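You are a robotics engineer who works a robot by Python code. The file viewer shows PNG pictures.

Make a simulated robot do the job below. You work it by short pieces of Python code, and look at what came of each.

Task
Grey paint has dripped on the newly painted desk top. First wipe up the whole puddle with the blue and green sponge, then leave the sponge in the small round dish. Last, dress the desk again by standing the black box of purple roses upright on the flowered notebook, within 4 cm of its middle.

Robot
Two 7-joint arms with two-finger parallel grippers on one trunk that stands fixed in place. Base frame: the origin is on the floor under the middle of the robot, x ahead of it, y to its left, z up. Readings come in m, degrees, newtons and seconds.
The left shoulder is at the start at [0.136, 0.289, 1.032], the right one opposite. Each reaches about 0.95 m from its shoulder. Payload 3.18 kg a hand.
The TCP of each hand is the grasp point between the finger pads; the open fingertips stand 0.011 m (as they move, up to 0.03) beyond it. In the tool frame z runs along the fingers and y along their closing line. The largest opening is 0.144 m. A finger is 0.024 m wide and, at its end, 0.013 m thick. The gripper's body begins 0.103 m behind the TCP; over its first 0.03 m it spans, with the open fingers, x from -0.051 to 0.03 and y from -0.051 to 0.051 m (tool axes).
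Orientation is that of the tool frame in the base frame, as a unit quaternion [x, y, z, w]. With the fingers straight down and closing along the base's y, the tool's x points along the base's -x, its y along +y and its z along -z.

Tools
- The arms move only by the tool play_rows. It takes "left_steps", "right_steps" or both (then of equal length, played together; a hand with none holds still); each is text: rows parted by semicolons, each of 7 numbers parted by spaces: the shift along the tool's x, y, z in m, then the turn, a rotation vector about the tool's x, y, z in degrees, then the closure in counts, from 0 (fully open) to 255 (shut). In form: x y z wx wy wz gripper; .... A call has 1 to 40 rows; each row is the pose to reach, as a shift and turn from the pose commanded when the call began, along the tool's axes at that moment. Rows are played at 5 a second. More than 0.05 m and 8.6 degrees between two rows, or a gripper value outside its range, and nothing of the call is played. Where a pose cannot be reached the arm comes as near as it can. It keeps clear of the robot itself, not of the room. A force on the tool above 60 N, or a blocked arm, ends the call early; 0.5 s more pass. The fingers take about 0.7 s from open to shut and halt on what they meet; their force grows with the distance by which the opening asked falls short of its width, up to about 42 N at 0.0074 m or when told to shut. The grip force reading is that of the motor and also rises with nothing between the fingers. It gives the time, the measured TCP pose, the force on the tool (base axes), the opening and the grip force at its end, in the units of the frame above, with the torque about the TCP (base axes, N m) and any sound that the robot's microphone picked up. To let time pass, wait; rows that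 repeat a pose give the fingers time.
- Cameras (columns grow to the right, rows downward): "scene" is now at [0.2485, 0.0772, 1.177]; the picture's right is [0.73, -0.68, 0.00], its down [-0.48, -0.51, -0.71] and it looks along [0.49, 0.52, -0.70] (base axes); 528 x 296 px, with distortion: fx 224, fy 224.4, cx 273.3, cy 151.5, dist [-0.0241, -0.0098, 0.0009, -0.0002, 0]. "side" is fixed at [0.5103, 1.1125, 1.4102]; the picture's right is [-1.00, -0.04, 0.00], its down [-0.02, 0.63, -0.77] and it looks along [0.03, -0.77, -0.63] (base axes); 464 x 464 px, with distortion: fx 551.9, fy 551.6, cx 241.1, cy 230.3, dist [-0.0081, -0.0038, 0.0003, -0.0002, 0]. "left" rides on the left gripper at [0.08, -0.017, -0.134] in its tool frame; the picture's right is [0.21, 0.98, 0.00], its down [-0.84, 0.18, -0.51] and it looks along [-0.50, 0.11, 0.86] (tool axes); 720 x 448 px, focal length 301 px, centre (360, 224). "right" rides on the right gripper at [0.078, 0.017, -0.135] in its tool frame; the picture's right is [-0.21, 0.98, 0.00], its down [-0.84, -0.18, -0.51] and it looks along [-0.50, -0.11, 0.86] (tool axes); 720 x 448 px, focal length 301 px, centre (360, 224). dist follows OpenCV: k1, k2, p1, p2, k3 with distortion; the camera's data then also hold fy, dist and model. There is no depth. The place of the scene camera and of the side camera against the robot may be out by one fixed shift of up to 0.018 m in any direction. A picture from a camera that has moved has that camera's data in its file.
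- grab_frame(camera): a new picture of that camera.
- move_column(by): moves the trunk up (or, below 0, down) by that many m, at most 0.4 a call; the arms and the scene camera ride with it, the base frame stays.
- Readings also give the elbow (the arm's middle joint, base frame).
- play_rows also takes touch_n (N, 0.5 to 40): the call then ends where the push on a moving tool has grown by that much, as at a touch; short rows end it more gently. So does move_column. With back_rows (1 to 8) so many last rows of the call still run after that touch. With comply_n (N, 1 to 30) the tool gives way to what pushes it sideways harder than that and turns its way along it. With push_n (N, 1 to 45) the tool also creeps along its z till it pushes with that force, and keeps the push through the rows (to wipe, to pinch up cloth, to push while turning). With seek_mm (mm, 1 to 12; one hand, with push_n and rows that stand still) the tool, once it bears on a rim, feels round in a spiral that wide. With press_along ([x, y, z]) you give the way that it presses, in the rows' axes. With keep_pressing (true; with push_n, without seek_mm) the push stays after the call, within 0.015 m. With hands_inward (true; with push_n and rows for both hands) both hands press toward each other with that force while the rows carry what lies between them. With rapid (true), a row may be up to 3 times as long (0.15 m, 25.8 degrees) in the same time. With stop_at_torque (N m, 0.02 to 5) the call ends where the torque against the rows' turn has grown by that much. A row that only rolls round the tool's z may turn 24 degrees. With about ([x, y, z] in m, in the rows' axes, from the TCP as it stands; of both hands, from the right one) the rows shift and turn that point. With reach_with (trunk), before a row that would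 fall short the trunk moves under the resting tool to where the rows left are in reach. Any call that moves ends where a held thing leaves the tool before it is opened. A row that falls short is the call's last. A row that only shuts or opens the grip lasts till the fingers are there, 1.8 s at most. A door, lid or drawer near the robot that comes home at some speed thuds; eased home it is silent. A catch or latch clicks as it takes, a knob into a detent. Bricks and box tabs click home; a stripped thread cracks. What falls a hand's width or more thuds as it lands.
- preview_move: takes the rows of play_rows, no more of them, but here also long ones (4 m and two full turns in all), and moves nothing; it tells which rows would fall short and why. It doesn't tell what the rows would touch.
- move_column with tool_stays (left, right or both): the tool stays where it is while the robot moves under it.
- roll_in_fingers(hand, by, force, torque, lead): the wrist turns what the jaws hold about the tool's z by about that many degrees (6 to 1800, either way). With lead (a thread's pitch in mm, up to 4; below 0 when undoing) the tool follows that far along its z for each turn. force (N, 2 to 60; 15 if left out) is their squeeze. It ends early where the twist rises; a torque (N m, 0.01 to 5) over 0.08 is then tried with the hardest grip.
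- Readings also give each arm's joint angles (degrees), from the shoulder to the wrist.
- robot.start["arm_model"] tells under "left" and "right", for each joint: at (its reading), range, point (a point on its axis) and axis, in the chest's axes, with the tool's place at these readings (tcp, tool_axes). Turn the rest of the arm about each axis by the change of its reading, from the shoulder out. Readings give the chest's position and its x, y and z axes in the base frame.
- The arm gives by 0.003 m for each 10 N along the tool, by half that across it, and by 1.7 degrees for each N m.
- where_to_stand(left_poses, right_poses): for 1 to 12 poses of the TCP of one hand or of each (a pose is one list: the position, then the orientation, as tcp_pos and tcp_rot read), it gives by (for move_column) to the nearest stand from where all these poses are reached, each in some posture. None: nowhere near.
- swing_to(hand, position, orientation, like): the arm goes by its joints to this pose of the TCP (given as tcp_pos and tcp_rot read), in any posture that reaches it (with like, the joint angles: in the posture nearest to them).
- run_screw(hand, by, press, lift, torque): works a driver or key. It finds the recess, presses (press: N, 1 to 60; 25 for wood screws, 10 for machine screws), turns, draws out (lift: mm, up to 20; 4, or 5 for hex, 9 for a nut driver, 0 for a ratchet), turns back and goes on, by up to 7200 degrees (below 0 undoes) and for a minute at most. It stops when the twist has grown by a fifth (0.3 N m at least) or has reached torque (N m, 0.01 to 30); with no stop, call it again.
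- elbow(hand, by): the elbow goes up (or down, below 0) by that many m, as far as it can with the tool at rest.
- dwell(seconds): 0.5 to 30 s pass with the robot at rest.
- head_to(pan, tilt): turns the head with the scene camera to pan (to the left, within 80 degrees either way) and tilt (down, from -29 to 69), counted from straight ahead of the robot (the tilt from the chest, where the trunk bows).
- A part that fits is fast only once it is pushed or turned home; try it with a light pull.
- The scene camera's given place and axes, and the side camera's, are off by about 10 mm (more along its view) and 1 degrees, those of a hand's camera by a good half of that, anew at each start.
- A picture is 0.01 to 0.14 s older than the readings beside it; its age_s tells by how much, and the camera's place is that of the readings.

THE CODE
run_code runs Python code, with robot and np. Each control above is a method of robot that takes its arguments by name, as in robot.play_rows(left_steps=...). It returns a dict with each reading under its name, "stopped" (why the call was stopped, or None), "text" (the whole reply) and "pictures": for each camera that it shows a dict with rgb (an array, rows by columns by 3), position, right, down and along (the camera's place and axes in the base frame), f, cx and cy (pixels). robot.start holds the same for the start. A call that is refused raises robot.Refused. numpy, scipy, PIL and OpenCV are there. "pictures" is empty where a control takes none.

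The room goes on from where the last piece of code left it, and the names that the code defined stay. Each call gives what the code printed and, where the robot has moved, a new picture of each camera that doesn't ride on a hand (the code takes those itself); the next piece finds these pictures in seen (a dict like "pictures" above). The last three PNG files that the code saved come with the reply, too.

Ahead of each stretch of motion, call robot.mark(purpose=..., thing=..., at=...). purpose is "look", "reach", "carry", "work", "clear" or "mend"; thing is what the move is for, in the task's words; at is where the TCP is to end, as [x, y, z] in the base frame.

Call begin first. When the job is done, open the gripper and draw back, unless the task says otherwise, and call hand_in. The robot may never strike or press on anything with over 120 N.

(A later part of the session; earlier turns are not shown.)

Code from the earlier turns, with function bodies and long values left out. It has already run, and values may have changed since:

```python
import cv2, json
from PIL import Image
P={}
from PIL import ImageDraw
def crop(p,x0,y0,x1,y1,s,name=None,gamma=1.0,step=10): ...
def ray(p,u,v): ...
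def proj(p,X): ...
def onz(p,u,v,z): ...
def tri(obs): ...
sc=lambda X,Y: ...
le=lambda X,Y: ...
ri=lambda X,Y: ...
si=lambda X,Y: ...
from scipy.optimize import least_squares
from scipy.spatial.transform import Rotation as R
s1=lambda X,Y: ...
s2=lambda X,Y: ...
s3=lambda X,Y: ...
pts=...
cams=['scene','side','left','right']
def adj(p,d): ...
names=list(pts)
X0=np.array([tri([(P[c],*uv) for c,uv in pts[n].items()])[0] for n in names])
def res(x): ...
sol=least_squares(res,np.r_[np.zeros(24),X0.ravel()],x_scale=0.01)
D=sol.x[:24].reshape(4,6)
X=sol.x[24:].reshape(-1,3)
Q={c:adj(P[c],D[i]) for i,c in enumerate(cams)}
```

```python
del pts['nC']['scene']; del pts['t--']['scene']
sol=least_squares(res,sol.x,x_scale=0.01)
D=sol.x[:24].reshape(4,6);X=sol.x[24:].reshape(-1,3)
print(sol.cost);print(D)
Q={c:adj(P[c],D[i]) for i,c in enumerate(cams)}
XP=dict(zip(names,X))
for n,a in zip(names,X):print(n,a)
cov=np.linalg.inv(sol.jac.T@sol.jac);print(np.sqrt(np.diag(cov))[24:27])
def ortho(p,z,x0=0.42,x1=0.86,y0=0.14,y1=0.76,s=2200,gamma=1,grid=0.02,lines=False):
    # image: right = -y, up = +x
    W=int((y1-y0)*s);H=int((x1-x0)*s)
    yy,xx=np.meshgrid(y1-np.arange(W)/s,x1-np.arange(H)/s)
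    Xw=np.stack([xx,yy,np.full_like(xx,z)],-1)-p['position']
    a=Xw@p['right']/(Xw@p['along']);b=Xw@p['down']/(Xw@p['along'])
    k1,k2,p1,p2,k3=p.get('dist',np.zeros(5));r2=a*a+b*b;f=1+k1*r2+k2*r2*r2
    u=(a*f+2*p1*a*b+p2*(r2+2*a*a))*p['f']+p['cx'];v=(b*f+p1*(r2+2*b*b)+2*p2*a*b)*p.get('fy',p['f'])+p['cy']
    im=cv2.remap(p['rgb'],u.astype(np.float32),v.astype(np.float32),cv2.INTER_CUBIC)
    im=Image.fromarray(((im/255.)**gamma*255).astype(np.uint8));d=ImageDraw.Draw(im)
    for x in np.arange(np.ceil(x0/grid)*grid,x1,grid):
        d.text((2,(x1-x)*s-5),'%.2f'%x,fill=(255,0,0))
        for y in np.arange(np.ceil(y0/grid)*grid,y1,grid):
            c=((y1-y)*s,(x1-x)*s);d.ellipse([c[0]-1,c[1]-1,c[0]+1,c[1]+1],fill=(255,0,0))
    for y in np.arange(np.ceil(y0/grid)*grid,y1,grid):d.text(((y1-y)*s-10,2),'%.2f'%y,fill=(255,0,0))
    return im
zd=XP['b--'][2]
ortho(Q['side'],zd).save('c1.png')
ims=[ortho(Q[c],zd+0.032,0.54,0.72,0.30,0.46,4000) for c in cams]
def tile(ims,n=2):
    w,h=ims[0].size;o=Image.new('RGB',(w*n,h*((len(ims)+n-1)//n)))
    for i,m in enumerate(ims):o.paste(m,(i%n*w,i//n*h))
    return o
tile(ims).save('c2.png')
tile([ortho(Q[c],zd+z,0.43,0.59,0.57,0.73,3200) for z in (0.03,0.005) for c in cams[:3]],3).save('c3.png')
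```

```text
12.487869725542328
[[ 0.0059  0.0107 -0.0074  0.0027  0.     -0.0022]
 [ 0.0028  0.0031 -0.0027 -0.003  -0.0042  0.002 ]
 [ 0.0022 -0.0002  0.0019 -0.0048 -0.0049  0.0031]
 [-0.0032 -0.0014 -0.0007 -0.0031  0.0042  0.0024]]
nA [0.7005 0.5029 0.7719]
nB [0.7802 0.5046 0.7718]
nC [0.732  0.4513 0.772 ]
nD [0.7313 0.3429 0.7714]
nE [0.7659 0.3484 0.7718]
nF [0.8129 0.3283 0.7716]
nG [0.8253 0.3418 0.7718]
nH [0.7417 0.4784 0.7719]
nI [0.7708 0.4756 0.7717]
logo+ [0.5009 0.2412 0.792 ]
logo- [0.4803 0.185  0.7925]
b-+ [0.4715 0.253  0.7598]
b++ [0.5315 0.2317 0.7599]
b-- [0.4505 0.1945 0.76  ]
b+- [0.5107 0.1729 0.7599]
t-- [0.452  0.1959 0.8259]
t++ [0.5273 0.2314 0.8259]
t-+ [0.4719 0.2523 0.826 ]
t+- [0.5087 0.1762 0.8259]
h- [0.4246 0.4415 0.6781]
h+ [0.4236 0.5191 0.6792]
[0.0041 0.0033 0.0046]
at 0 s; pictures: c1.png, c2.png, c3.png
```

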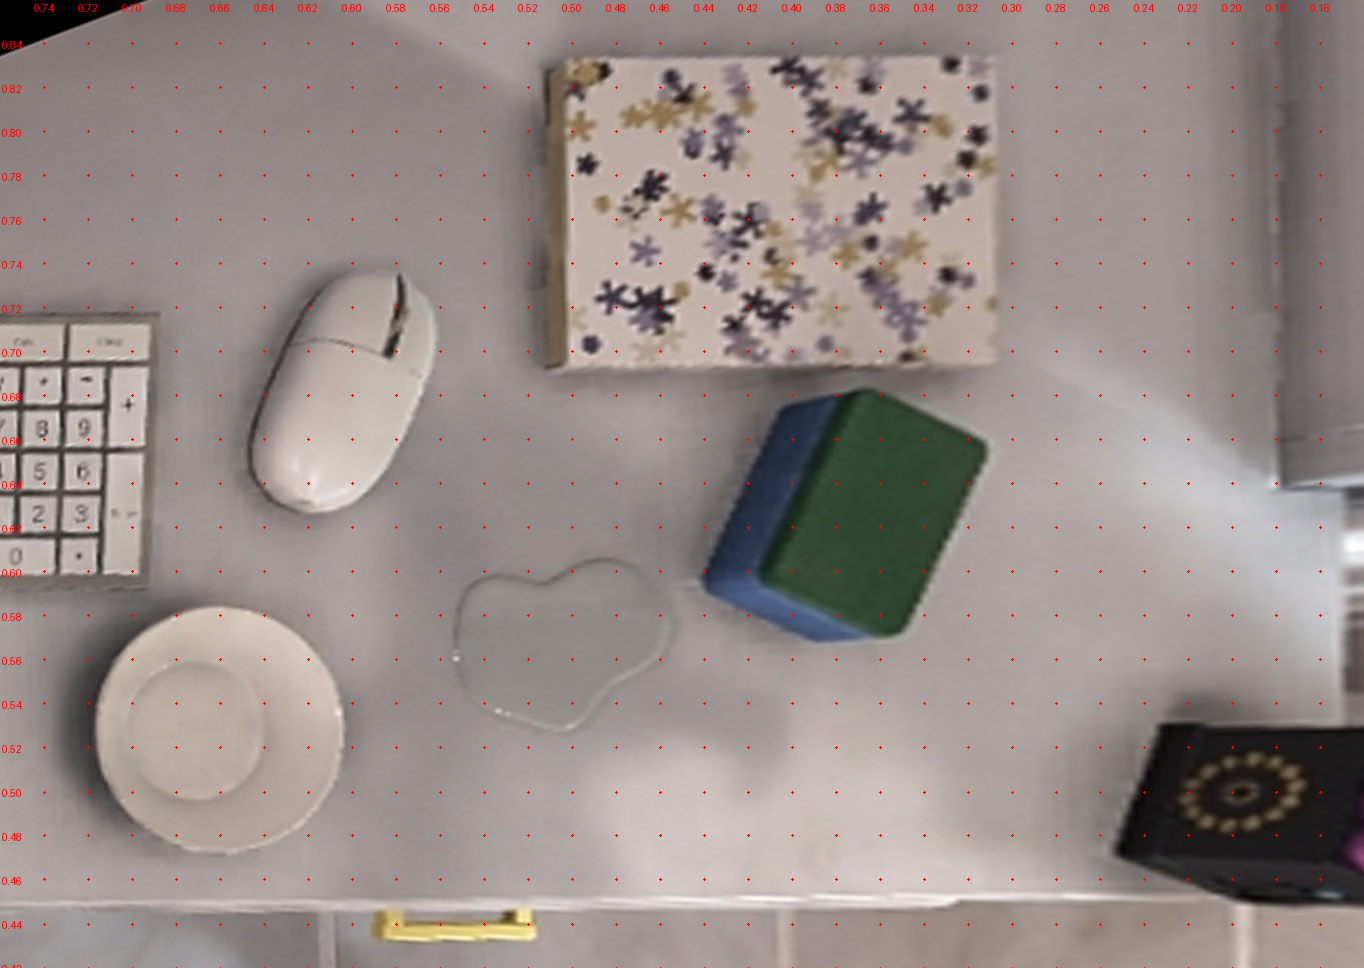

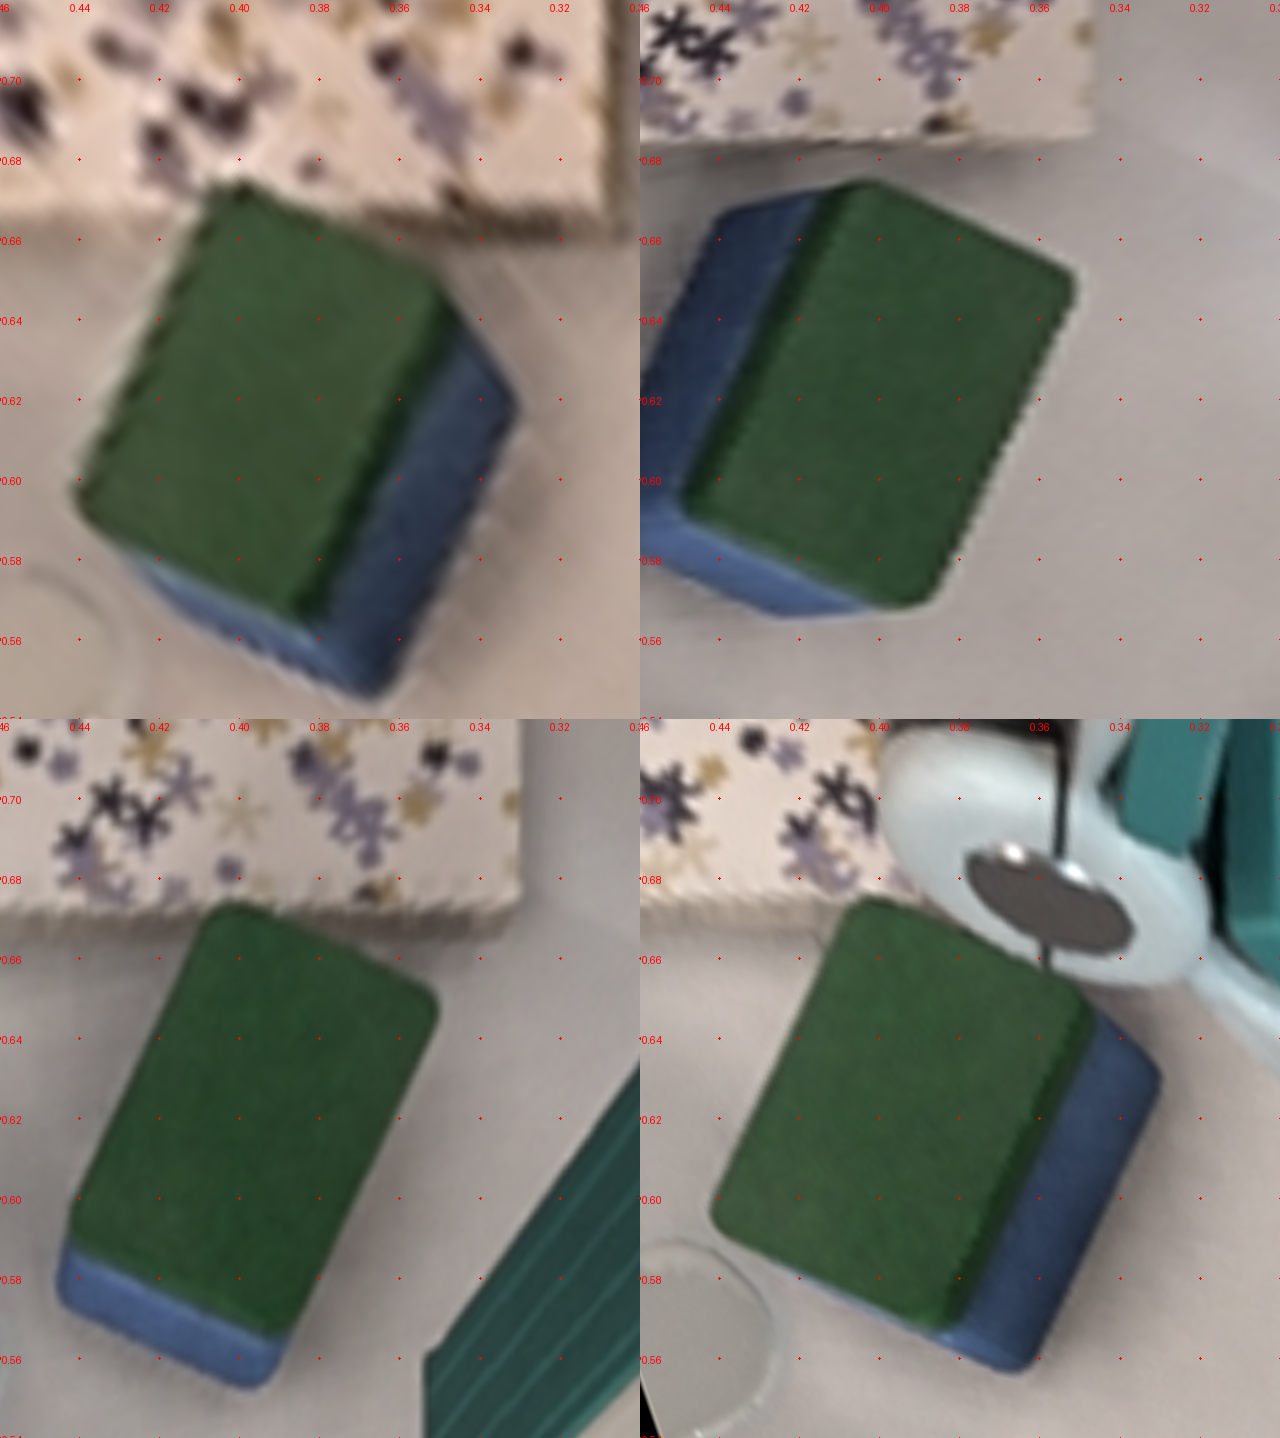

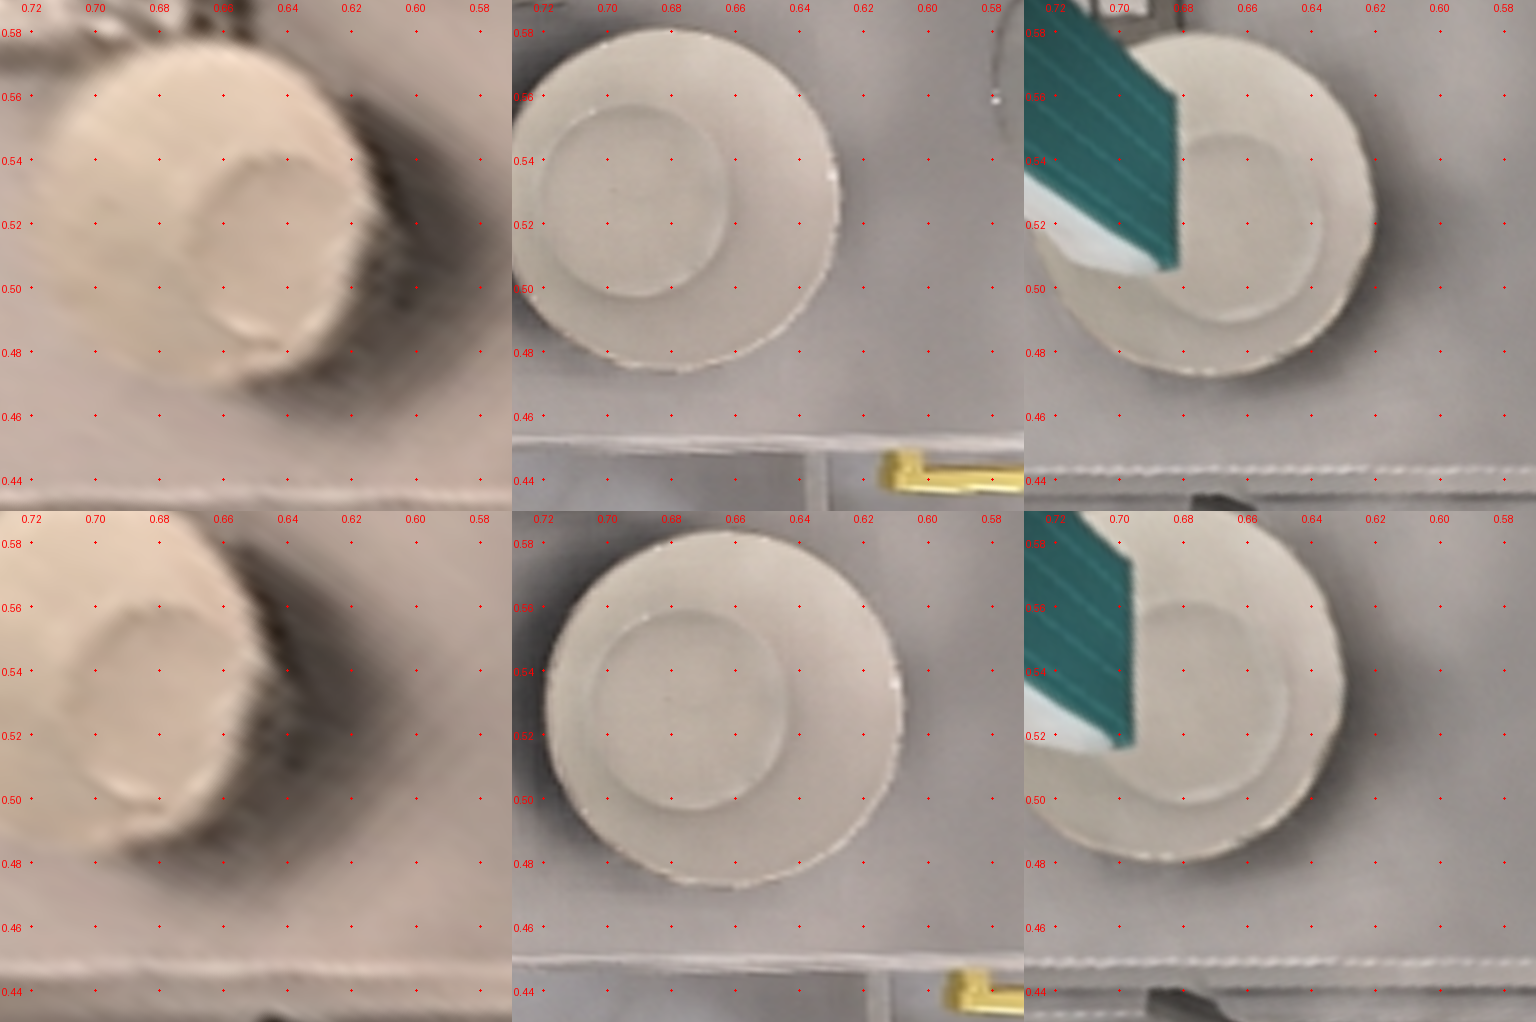

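```python
def sponge_rect(p,z,x0=0.54,x1=0.72,y0=0.30,y1=0.46,s=4000):
    im=np.array(ortho(p,z,x0,x1,y0,y1,s,grid=10)).astype(int)
    m=((im[...,1]>im[...,0]+8)&(im[...,1]>im[...,2]+8)).astype(np.uint8)
    m=cv2.morphologyEx(m,cv2.MORPH_OPEN,np.ones((7,7),np.uint8))
    c=max(cv2.findContours(m,cv2.RETR_EXTERNAL,cv2.CHAIN_APPROX_NONE)[0],key=cv2.contourArea)[:,0]
    w=np.stack([x1-c[:,1]/s,y1-c[:,0]/s],1)
    (cx,cy),(a,b),ang=cv2.minAreaRect((w*1000).astype(np.float32))
    return np.round([cx,cy,a,b,ang],1)
for c in cams: print(c,sponge_rect(Q[c],zd+0.032))
R0=R.from_quat([0,1,0,0])
def Rd(yaw): return R.from_euler('z',yaw,degrees=True)*R0
from scipy.spatial.transform import Slerp
last=robot.start
def pose(h): return np.array(last[h+'_tcp_pos']),R.from_quat(last[h+'_tcp_rot'])
def rows(h,tr,base=None):
    p0,r0=base if base is not None else pose(h)
    out=[]
    for p,r,g in tr:
        d=r0.inv().apply(np.array(p)-p0);w=(r0.inv()*r).as_rotvec(degrees=True)
        out.append('%.4f %.4f %.4f %.2f %.2f %.2f %d'%(*d,*w,round(g)))
    return '; '.join(out)
def bez(cp,n,r0,r1,g0,g1,rwin=(0,0.85),gwin=(0,0.7)):
    cp=np.array(cp,float);from math import comb
    k=len(cp)-1;t=np.linspace(0,1,600)
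    C=sum(comb(k,i)*((1-t)**(k-i)*t**i)[:,None]*cp[i] for i in range(k+1))
    L=np.r_[0,np.cumsum(np.linalg.norm(np.diff(C,axis=0),axis=1))]
    sl=Slerp([0,1],R.concatenate([r0,r1]));tr=[]
    for i in range(1,n+1):
        u=i/n;s=0.5-0.5*np.cos(np.pi*u)
        p=np.array([np.interp(s*L[-1],L,C[:,j]) for j in range(3)])
        a=np.clip((s-rwin[0])/(rwin[1]-rwin[0]),0,1);b=np.clip((s-gwin[0])/(gwin[1]-gwin[0]),0,1)
        tr.append((p,sl(a),g0+(g1-g0)*b))
    return tr
def show(r):
    for k in ['stopped','t','left_tcp_pos','left_tcp_rot','left_ft_force','left_moment','left_opening','left_grip_force','left_joint angles','left_elbow','right_tcp_pos','chest position']: print(k,r.get(k))
p0,r0=pose('left')
tr=bez([p0,[0.56,0.43,0.99],[0.621,0.397,0.94],[0.621,0.397,0.865]],11,r0,Rd(-25.5),0,80)
print(robot.preview_move(left_steps=rows('left',tr))['text'])
mk=lambda p,y:list(p)+list(Rd(y).as_quat())
print(robot.where_to_stand(left_poses=[mk([0.621,0.397,0.8],-26),mk([0.567,0.41,0.8],0),mk([0.567,0.56,0.8],0),mk([0.528,0.677,0.82],0),mk([0.491,0.213,0.82],-19.5),mk([0.76,0.417,0.83],0)])['text'])
long=[([0.621,0.397,0.865],Rd(-25.5),80),([0.621,0.397,0.8],Rd(-25.5),80),([0.567,0.41,0.8],Rd(0),80),([0.567,0.56,0.8],Rd(0),80),([0.528,0.677,0.85],Rd(0),80),([0.491,0.3,0.9],Rd(-19.5),80),([0.76,0.417,0.83],Rd(0),80)]
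print(robot.preview_move(left_steps=rows('left',long))['text'])
```

```text
scene [618.2 393.1  65.8  94.   64.4]
side [621.6 399.7  66.4  95.8  64.5]
left [620.7 396.7  63.7  96.5  65.2]
right [621.8 394.1  68.2  95.5  65.3]
every row is in reach
by: -0.1
every row is in reach
at 0 s; pictures: scene, side
```

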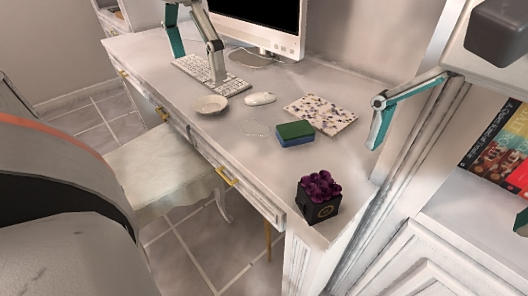

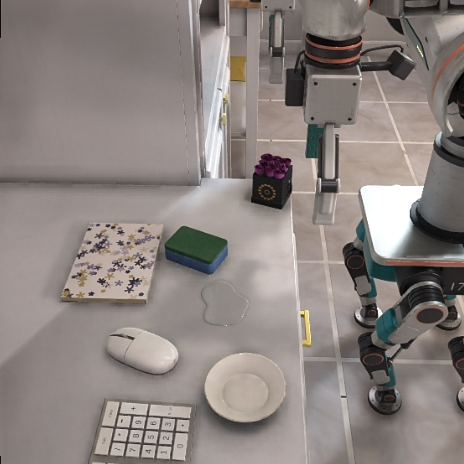

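```python
for q in [mk([0.621,0.397,0.8],-26),mk([0.567,0.41,0.8],0),mk([0.567,0.56,0.8],0),mk([0.528,0.677,0.82],0),mk([0.491,0.213,0.82],-19.5),mk([0.76,0.417,0.83],0),mk([0.76,0.417,0.83],-19.5)]:
    print(np.round(q,3),robot.where_to_stand(left_poses=[q])['text'])
long=[([0.621,0.397,0.865],Rd(-25.5),80),([0.621,0.397,0.8],Rd(-25.5),80),([0.567,0.41,0.8],Rd(0),80),([0.567,0.56,0.8],Rd(0),80),([0.528,0.677,0.85],Rd(0),80),([0.491,0.213,0.9],Rd(-19.5),80),([0.491,0.213,0.815],Rd(-19.5),80),([0.76,0.417,0.83],Rd(0),80)]
print(robot.preview_move(left_steps=rows('left',long))['text'])
pr,rr=pose('right')
rl=[(pr,rr,0)]*4+[([0.45,-0.1,1.0],rr,0)]*4
print(robot.preview_move(left_steps=rows('left',long),right_steps=rows('right',rl))['text'])
```

```text
[0.621 0.397 0.8   0.225 0.974 0.    0.   ] by: 0.0
[0.567 0.41  0.8   0.    1.    0.    0.   ] by: 0.0
[0.567 0.56  0.8   0.    1.    0.    0.   ] by: 0.0
[0.528 0.677 0.82  0.    1.    0.    0.   ] by: 0.0
[0.491 0.213 0.82  0.169 0.986 0.    0.   ] by: 0.0
[0.76  0.417 0.83  0.    1.    0.    0.   ] by: -0.1
[0.76  0.417 0.83  0.169 0.986 0.    0.   ] by: -0.1
left hand would fall short: row 7 (row 7: the arm would meet the other arm; short by 0.008 m and 0.0 degrees; another posture of the arm reaches the last pose; with reach_with the robot looks for a place from which the rows are in reach)
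every row is in reach
at 0 s; pictures: scene, side
```

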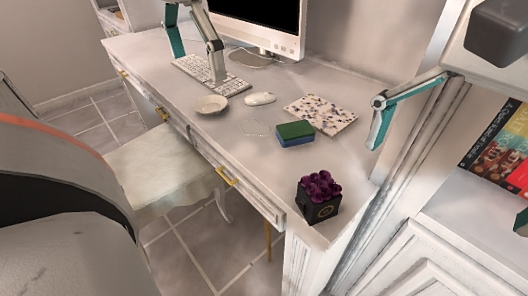

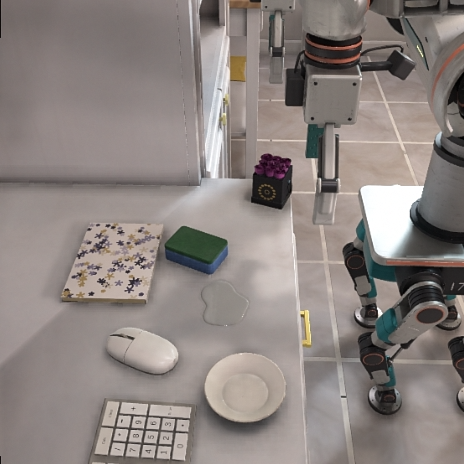

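```python
robot.mark(purpose='reach',thing='blue and green sponge',at=[0.621,0.397,0.80])
tr=bez([p0,[0.56,0.43,0.99],[0.621,0.397,0.94],[0.621,0.397,0.855]],11,r0,Rd(-25),0,80)
last=robot.play_rows(left_steps=rows('left',tr));show(last)
# hand-camera correction in tool frame
def handcam(p,h='left',st=None):
    st=st or last
    i=cams.index(h);Rs=R.from_quat(robot.start[h+'_tcp_rot']);Rn=R.from_quat(st[h+'_tcp_rot']);T=Rn*Rs.inv()
    return adj(p,np.r_[T.apply(D[i,:3]),T.apply(D[i,3:])])
def grab(c):
    p=robot.grab_frame(camera=c)['pictures'][c]
    return p,(handcam(p,c) if c in('left','right') else adj(p,D[cams.index(c)]))
L1raw,L1=grab('left');st1=last
Image.fromarray(L1['rgb']).resize((1440,896),Image.LANCZOS).save('c1.png')
for dz in(0.027,0.032,0.037):print(dz,sponge_rect(L1,zd+dz),sponge_rect(Q['left'],zd+dz))
S1raw,S1=grab('side');crop(S1,120,140,280,300,7,'c2.png')
R1raw,R1=grab('right');crop(R1,520,60,720,300,5,'c3.png')
```

```text
stopped None
t 2.6
left_tcp_pos [0.6207, 0.3954, 0.8536]
left_tcp_rot [0.217, 0.976, 0.0, 0.0]
left_ft_force [-0.7, -0.1, 0.0]
left_moment [0.01, -0.03, 0.02]
left_opening 0.0984
left_grip_force 0.1
left_joint angles [-19.4, 132.7, 35.3, 99.0, 142.0, -83.6, 31.4]
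left_elbow [0.3311, 0.5432, 1.2015]
right_tcp_pos [0.4887, 0.0785, 0.9956]
chest position [0.1172, 0.0008, 1.0421]
0.027 [621.4 395.7  65.7  96.9  64.8] [624.5 395.3  64.6  97.9  65.1]
0.032 [619.6 396.1  64.2  94.5  65. ] [620.7 396.7  63.7  96.5  65.2]
0.037 [617.6 396.6  62.4  92.1  64.8] [617.  398.   62.8  95.2  65.2]
at 3 s; pictures: scene, side, c1.png, c2.png, c3.png
```

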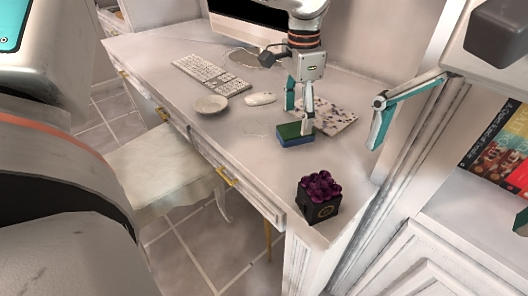

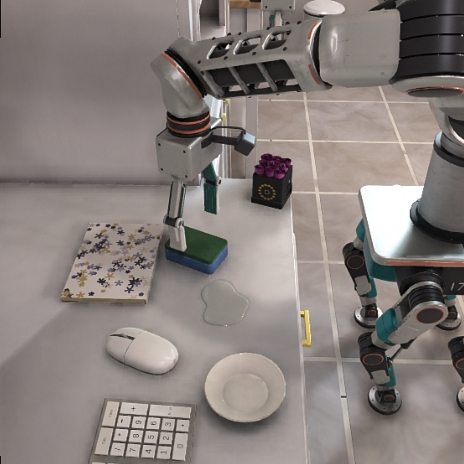

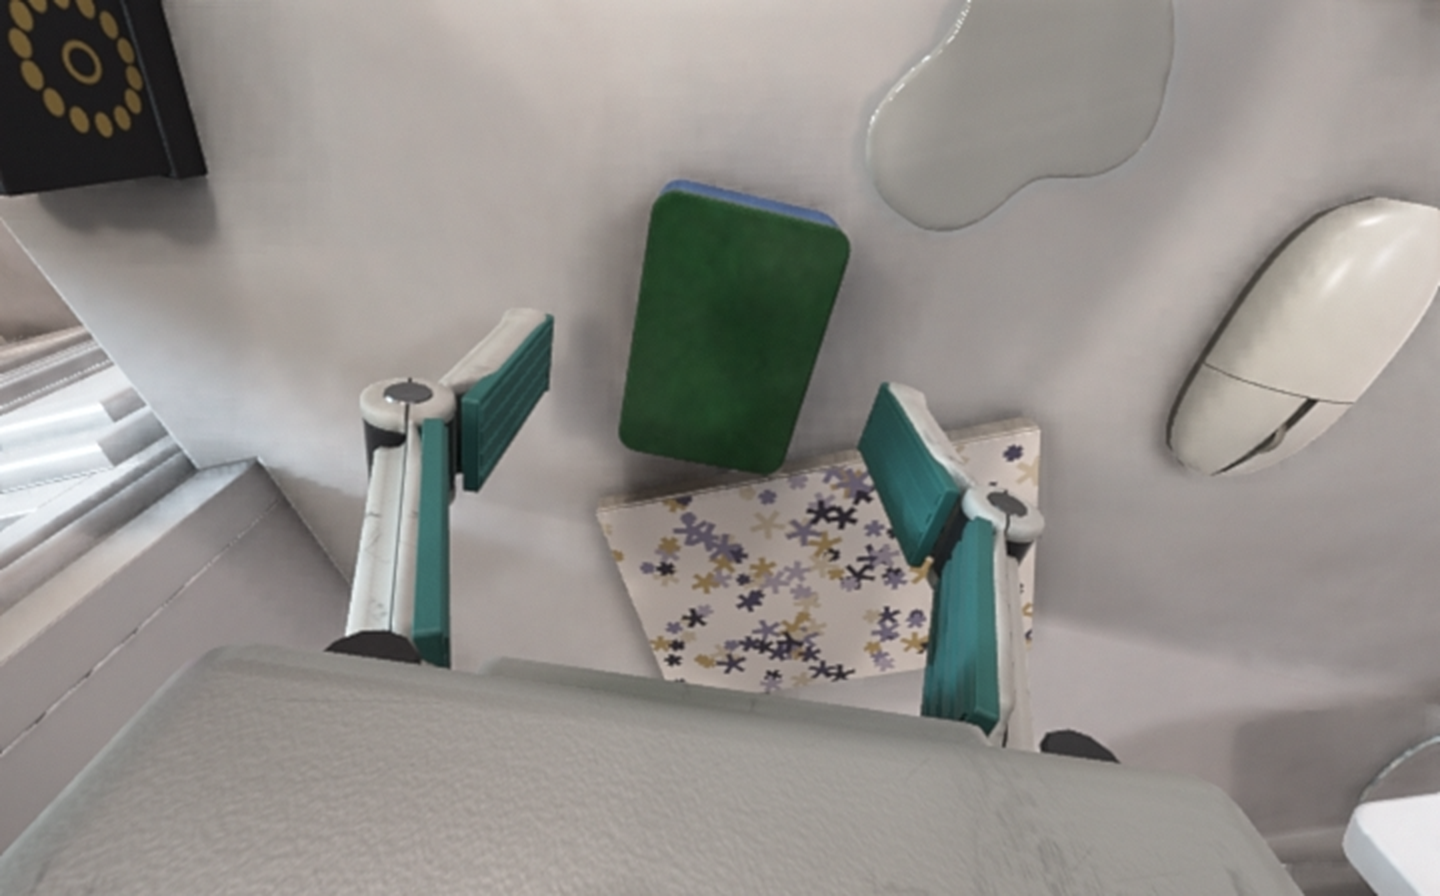

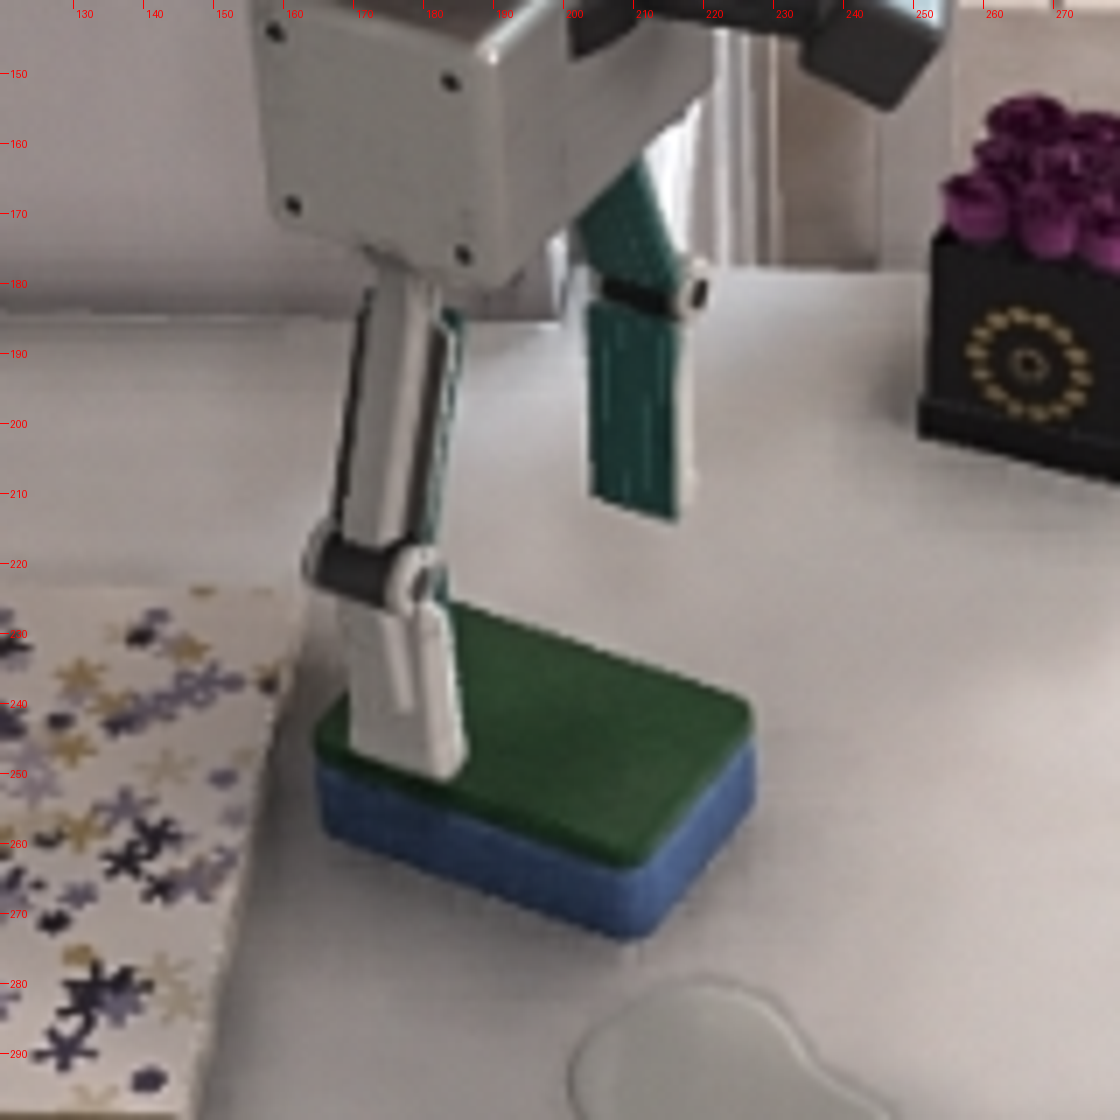

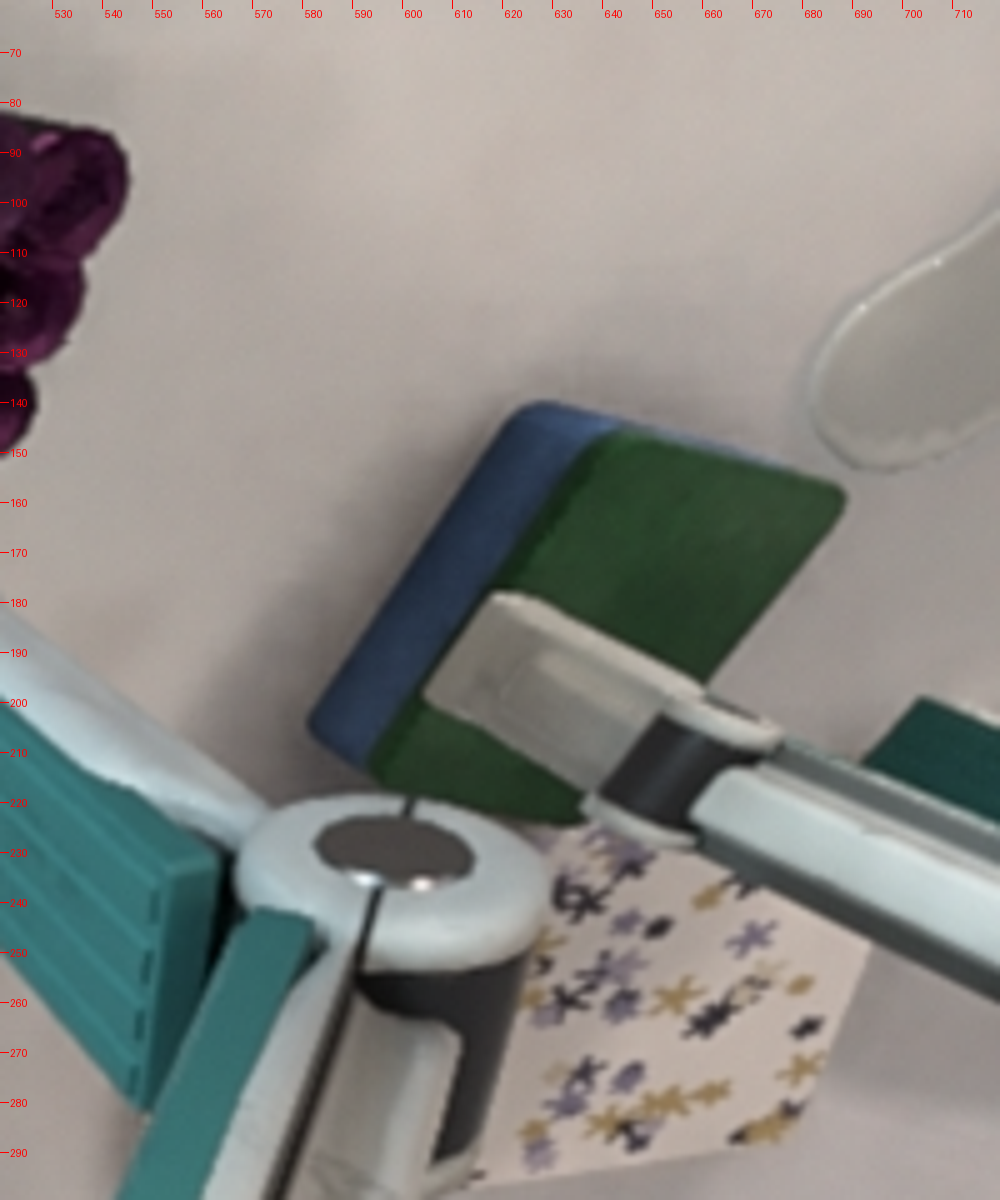

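```python
h2=lambda X,Y:(X/2-.5,Y/2-.5)
s4=lambda X,Y:(120+X/7-.5,140+Y/7-.5)
p,r=pose('left')
for a,b in [((678,521),(553,316)),((590,494),(549,388))]:
    Xf,e=tri([(S1,*s4(*a)),(L1,*h2(*b))]);print(Xf,e,r.inv().apply(Xf-p))
# from the hand camera alone, with known opening
for z in (0.018,0.022,0.026,0.03):
    print(z,[r.inv().apply(onz(L1,*h2(*b),p[2]-z)-p)[:2] for b in [(553,316),(549,388),(882,383),(859,447)]])
print(onz(L1,*h2(206,174),zd),XP['b++'])
print(tri([(L1,*h2(82,62)),(Q['left'],*pts['logo+']['left']),(Q['side'],*pts['logo+']['side'])]),XP['logo+'])
print(tri([(L1,*h2(1014,452)),(Q['left'],*pts['nA']['left']),(Q['side'],*pts['nA']['side'])]),XP['nA'])
```

```text
[0.5882 0.3521 0.8199] [array([0.2, 0.1]), array([0.1, 0.6])] [ 0.0111 -0.053   0.0337]
[0.6105 0.3422 0.8198] [array([0.6, 0.4]), array([0. , 1.9])] [-0.0133 -0.0525  0.0338]
0.018 [array([ 0.0175, -0.0497]), array([-0.0037, -0.0492]), array([0.018 , 0.0415]), array([-0.0031,  0.042 ])]
0.022 [array([ 0.0159, -0.0505]), array([-0.0058, -0.0501]), array([0.0164, 0.043 ]), array([-0.0052,  0.0435])]
0.026 [array([ 0.0144, -0.0514]), array([-0.0079, -0.0509]), array([0.0149, 0.0445]), array([-0.0073,  0.045 ])]
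0.03 [array([ 0.0129, -0.0523]), array([-0.01  , -0.0518]), array([0.0134, 0.046 ]), array([-0.0094,  0.0466])]
[0.5283 0.2301 0.76  ] [0.5315 0.2317 0.7599]
(array([0.4998, 0.2433, 0.7944]), [array([3.1, 2.4]), array([ 0.4, -0.1]), array([ 0.5, -0.5])]) [0.5009 0.2412 0.792 ]
(array([0.6996, 0.5032, 0.7719]), [array([-0. ,  1.6]), array([ 0.2, -0.4]), array([0.4, 0.2])]) [0.7005 0.5029 0.7719]
at 3 s; pictures: none, as the robot has not moved
```

```python
def tool2base(st,h,v): return np.array(st[h+'_tcp_pos'])+R.from_quat(st[h+'_tcp_rot']).apply(v)
pts['logo+']['L1']=h2(82,62);pts['nA']['L1']=h2(1014,452);pts['b++']['L1']=h2(206,174)
pts['nD']['L1']=h2(666,568);pts['nE']['L1']=h2(694,617)
st0=robot.start
def camset(Dm):
    Qm={c:adj(P[c],Dm[i]) for i,c in enumerate(cams)}
    T=R.from_quat(st1['left_tcp_rot'])*R.from_quat(st0['left_tcp_rot']).inv()
    Qm['L1']=adj(L1raw,np.r_[T.apply(Dm[2,:3]),T.apply(Dm[2,3:])])
    return Qm
def res2(x):
    Dm=x[:24].reshape(4,6);w,z1,dy=x[24:27];Xm=x[27:].reshape(-1,3)
    Qm=camset(Dm);r=[]
    for n,Xi in zip(names,Xm):
        for c,uv in pts[n].items(): r+=list((proj(Qm[c],Xi)[0]-uv)/((0.3 if n[0] in 'nl' else 0.6)*(1.7 if c=='L1' else 1)))
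    for i,c in enumerate(cams):
        s=(0.01,0.012) if i<2 else (0.0035,0.007)
        r+=list(Dm[i,:3]/s[0])+list(Dm[i,3:]/s[1])
    for g in 'nbt':
        z=np.array([Xi[2] for n,Xi in zip(names,Xm) if n[0]==g]); r+=list((z-z.mean())/0.0006)
    o=0.0719+dy;o1=0.0492+dy
    F=[('left',st0,'left',[w,-o,.011],le(867,433)),('left',st0,'left',[-w,-o,.011],le(869,590)),('left',st0,'left',[w,o,.011],h2(968,419)),('left',st0,'left',[-w,o,.011],h2(937,484)),
       ('right',st0,'right',[w,-o,.011],h2(459,458)),('right',st0,'right',[-w,-o,.011],h2(491,521)),('right',st0,'right',[w,o,.011],ri(358,507)),('right',st0,'right',[-w,o,.011],ri(358,662)),
       ('side',st0,'left',[-w,-o,.011],s2(1065,250)),
       ('side',st1,'left',[w,-o1,z1],s4(678,521)),('side',st1,'left',[-w,-o1,z1],s4(590,494)),
       ('L1',st1,'left',[w,-o1,z1],h2(553,316)),('L1',st1,'left',[-w,-o1,z1],h2(549,388)),('L1',st1,'left',[w,o1,z1],h2(882,383)),('L1',st1,'left',[-w,o1,z1],h2(859,447))]
    for c,st,h,v,uv in F: r+=list((proj(Qm[c],tool2base(st,h,v))[0]-uv)/0.7)
    r+=[dy/0.0007]
    return np.array(r)
sol2=least_squares(res2,np.r_[sol.x[:24],0.011,0.025,0,sol.x[24:]],x_scale=0.01)
print(sol2.cost,sol2.x[24:27]);D=sol2.x[:24].reshape(4,6);print(D);print(np.round(sol2.fun[-31:],1))
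XP=dict(zip(names,sol2.x[27:].reshape(-1,3)))
for n in names:print(n,XP[n])
Q=camset(D);L1=Q['L1'];zd=XP['b--'][2]
cov=np.linalg.inv(sol2.jac.T@sol2.jac);print(np.sqrt(np.diag(cov))[27:30])
for dz in(0.029,0.032,0.035):print(dz,sponge_rect(L1,zd+dz),sponge_rect(Q['left'],zd+dz))
ortho(Q['side'],zd).save('c1.png');ortho(Q['left'],zd).save('c2.png')
```

```text
26.336797363062416 [ 0.0115  0.0227 -0.0002]
[[ 0.0061  0.0135 -0.0032  0.0073 -0.0008 -0.0061]
 [ 0.008   0.0011  0.0025 -0.0029 -0.0021 -0.0031]
 [ 0.0046  0.0038  0.0088 -0.0077 -0.0028 -0.0034]
 [-0.0052 -0.0004 -0.0014  0.0088 -0.0009 -0.0029]]
[ 0.3  1.1  0.6  0.5  0.3 -0.2  0.4  0.1 -0.4 -0.4  0.1  0.1 -0.1  0.3
 -0.2 -0.6 -0.1 -0.4 -1.2 -0.7  0.4 -0.4  0.  -0.5 -0.8 -0.3  0.5 -0.5
 -0.7  0.  -0.3]
nA [0.7003 0.5036 0.7802]
nB [0.7794 0.505  0.7802]
nC [0.7313 0.452  0.7801]
nD [0.7301 0.3444 0.7797]
nE [0.7643 0.3496 0.78  ]
nF [0.8111 0.3292 0.7798]
nG [0.8235 0.3427 0.78  ]
nH [0.741  0.479  0.7801]
nI [0.77  0.476 0.78 ]
logo+ [0.5004 0.2444 0.8008]
logo- [0.4789 0.1876 0.8011]
b-+ [0.4712 0.2559 0.7682]
b++ [0.5305 0.2342 0.7686]
b-- [0.45   0.1976 0.7685]
b+- [0.509  0.176  0.7685]
t-- [0.4515 0.1983 0.8332]
t++ [0.5271 0.2337 0.8335]
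t-+ [0.4719 0.2548 0.8336]
t+- [0.5066 0.1785 0.8335]
h- [0.4254 0.4439 0.6874]
h+ [0.4248 0.5211 0.6886]
[0.0008 0.0005 0.0012]
0.029 [623.1 397.9  64.5  95.   64.4] [622.6 397.8  63.9  96.8  65. ]
0.032 [622.  398.2  63.6  93.5  64.6] [620.4 398.5  63.4  96.   64.8]
0.035 [620.9 398.4  62.6  92.1  64.6] [618.1 399.3  62.9  95.1  64.8]
at 3 s; pictures: c1.png, c2.png
```

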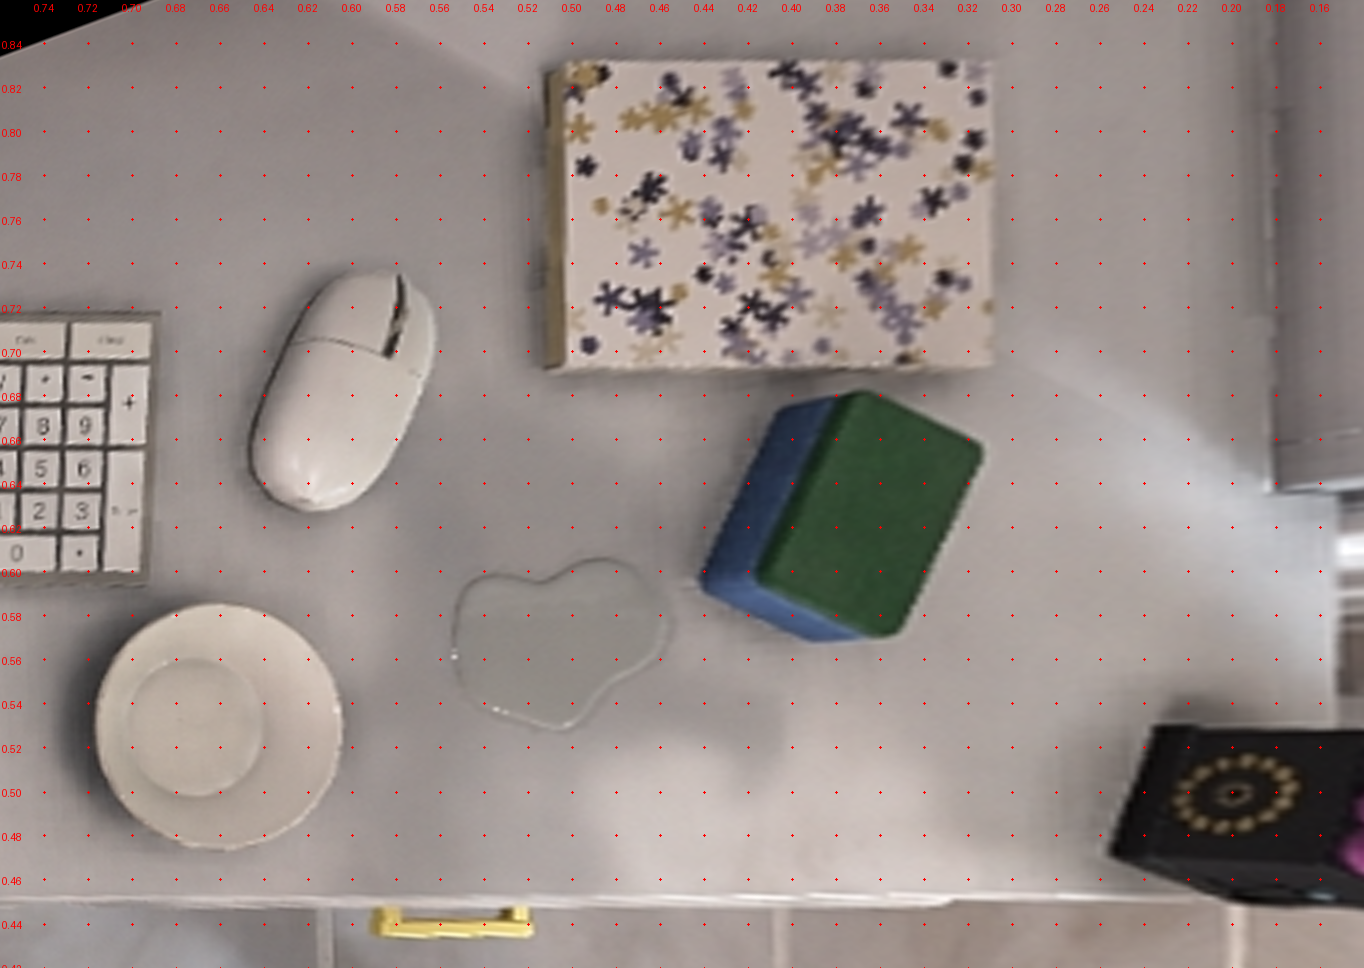

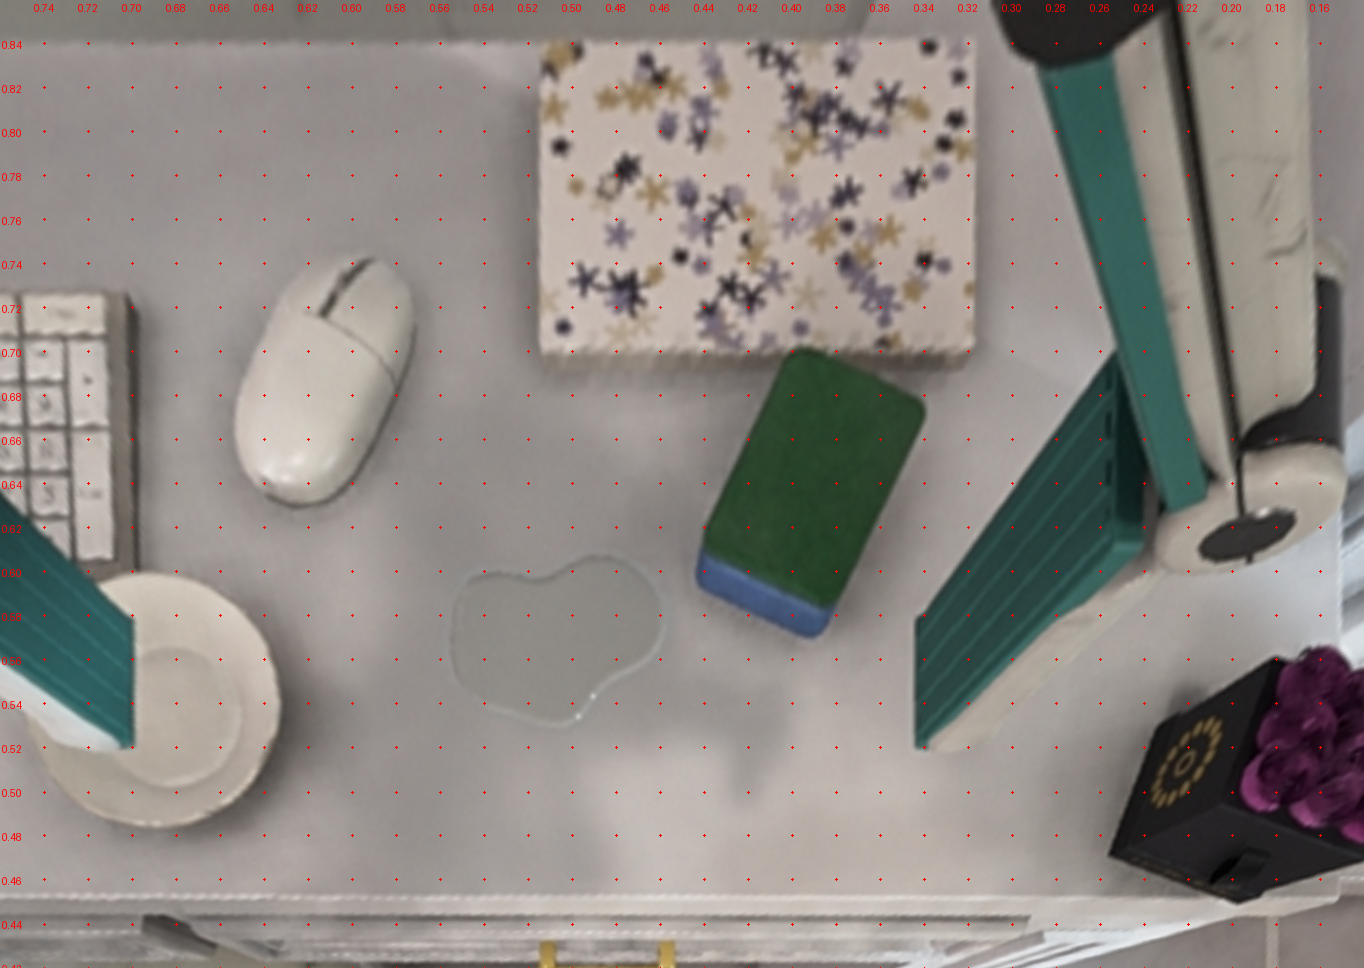

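```python
p,r=pose('left');G=np.array([0.622,0.398,0.808]);rg=Rd(-25.3)
tr=bez([p,G],5,r,rg,80,100,gwin=(0.3,1))+[(G,rg,152)]
last=robot.play_rows(left_steps=rows('left',tr));show(last)
_,L2=grab('left');crop(L2,220,100,520,320,4,'c1.png')
_,S2=grab('side');crop(S2,120,180,280,330,7,'c2.png')
_,C2=grab('scene');crop(C2,240,90,360,170,9,'c3.png')
```

```text
stopped None
t 4.5
left_tcp_pos [0.6211, 0.3995, 0.8085]
left_tcp_rot [0.221, 0.975, 0.001, -0.002]
left_ft_force [-0.2, 0.1, 0.5]
left_moment [0.01, 0.02, 0.0]
left_opening 0.0591
left_grip_force 3.4
left_joint angles [-23.9, 132.0, 34.6, 99.8, 136.7, -78.1, 29.8]
left_elbow [0.3432, 0.5481, 1.1836]
right_tcp_pos [0.4887, 0.0784, 0.9955]
chest position [0.1171, 0.0007, 1.0421]
at 5 s; pictures: scene, side, c1.png, c2.png, c3.png
```

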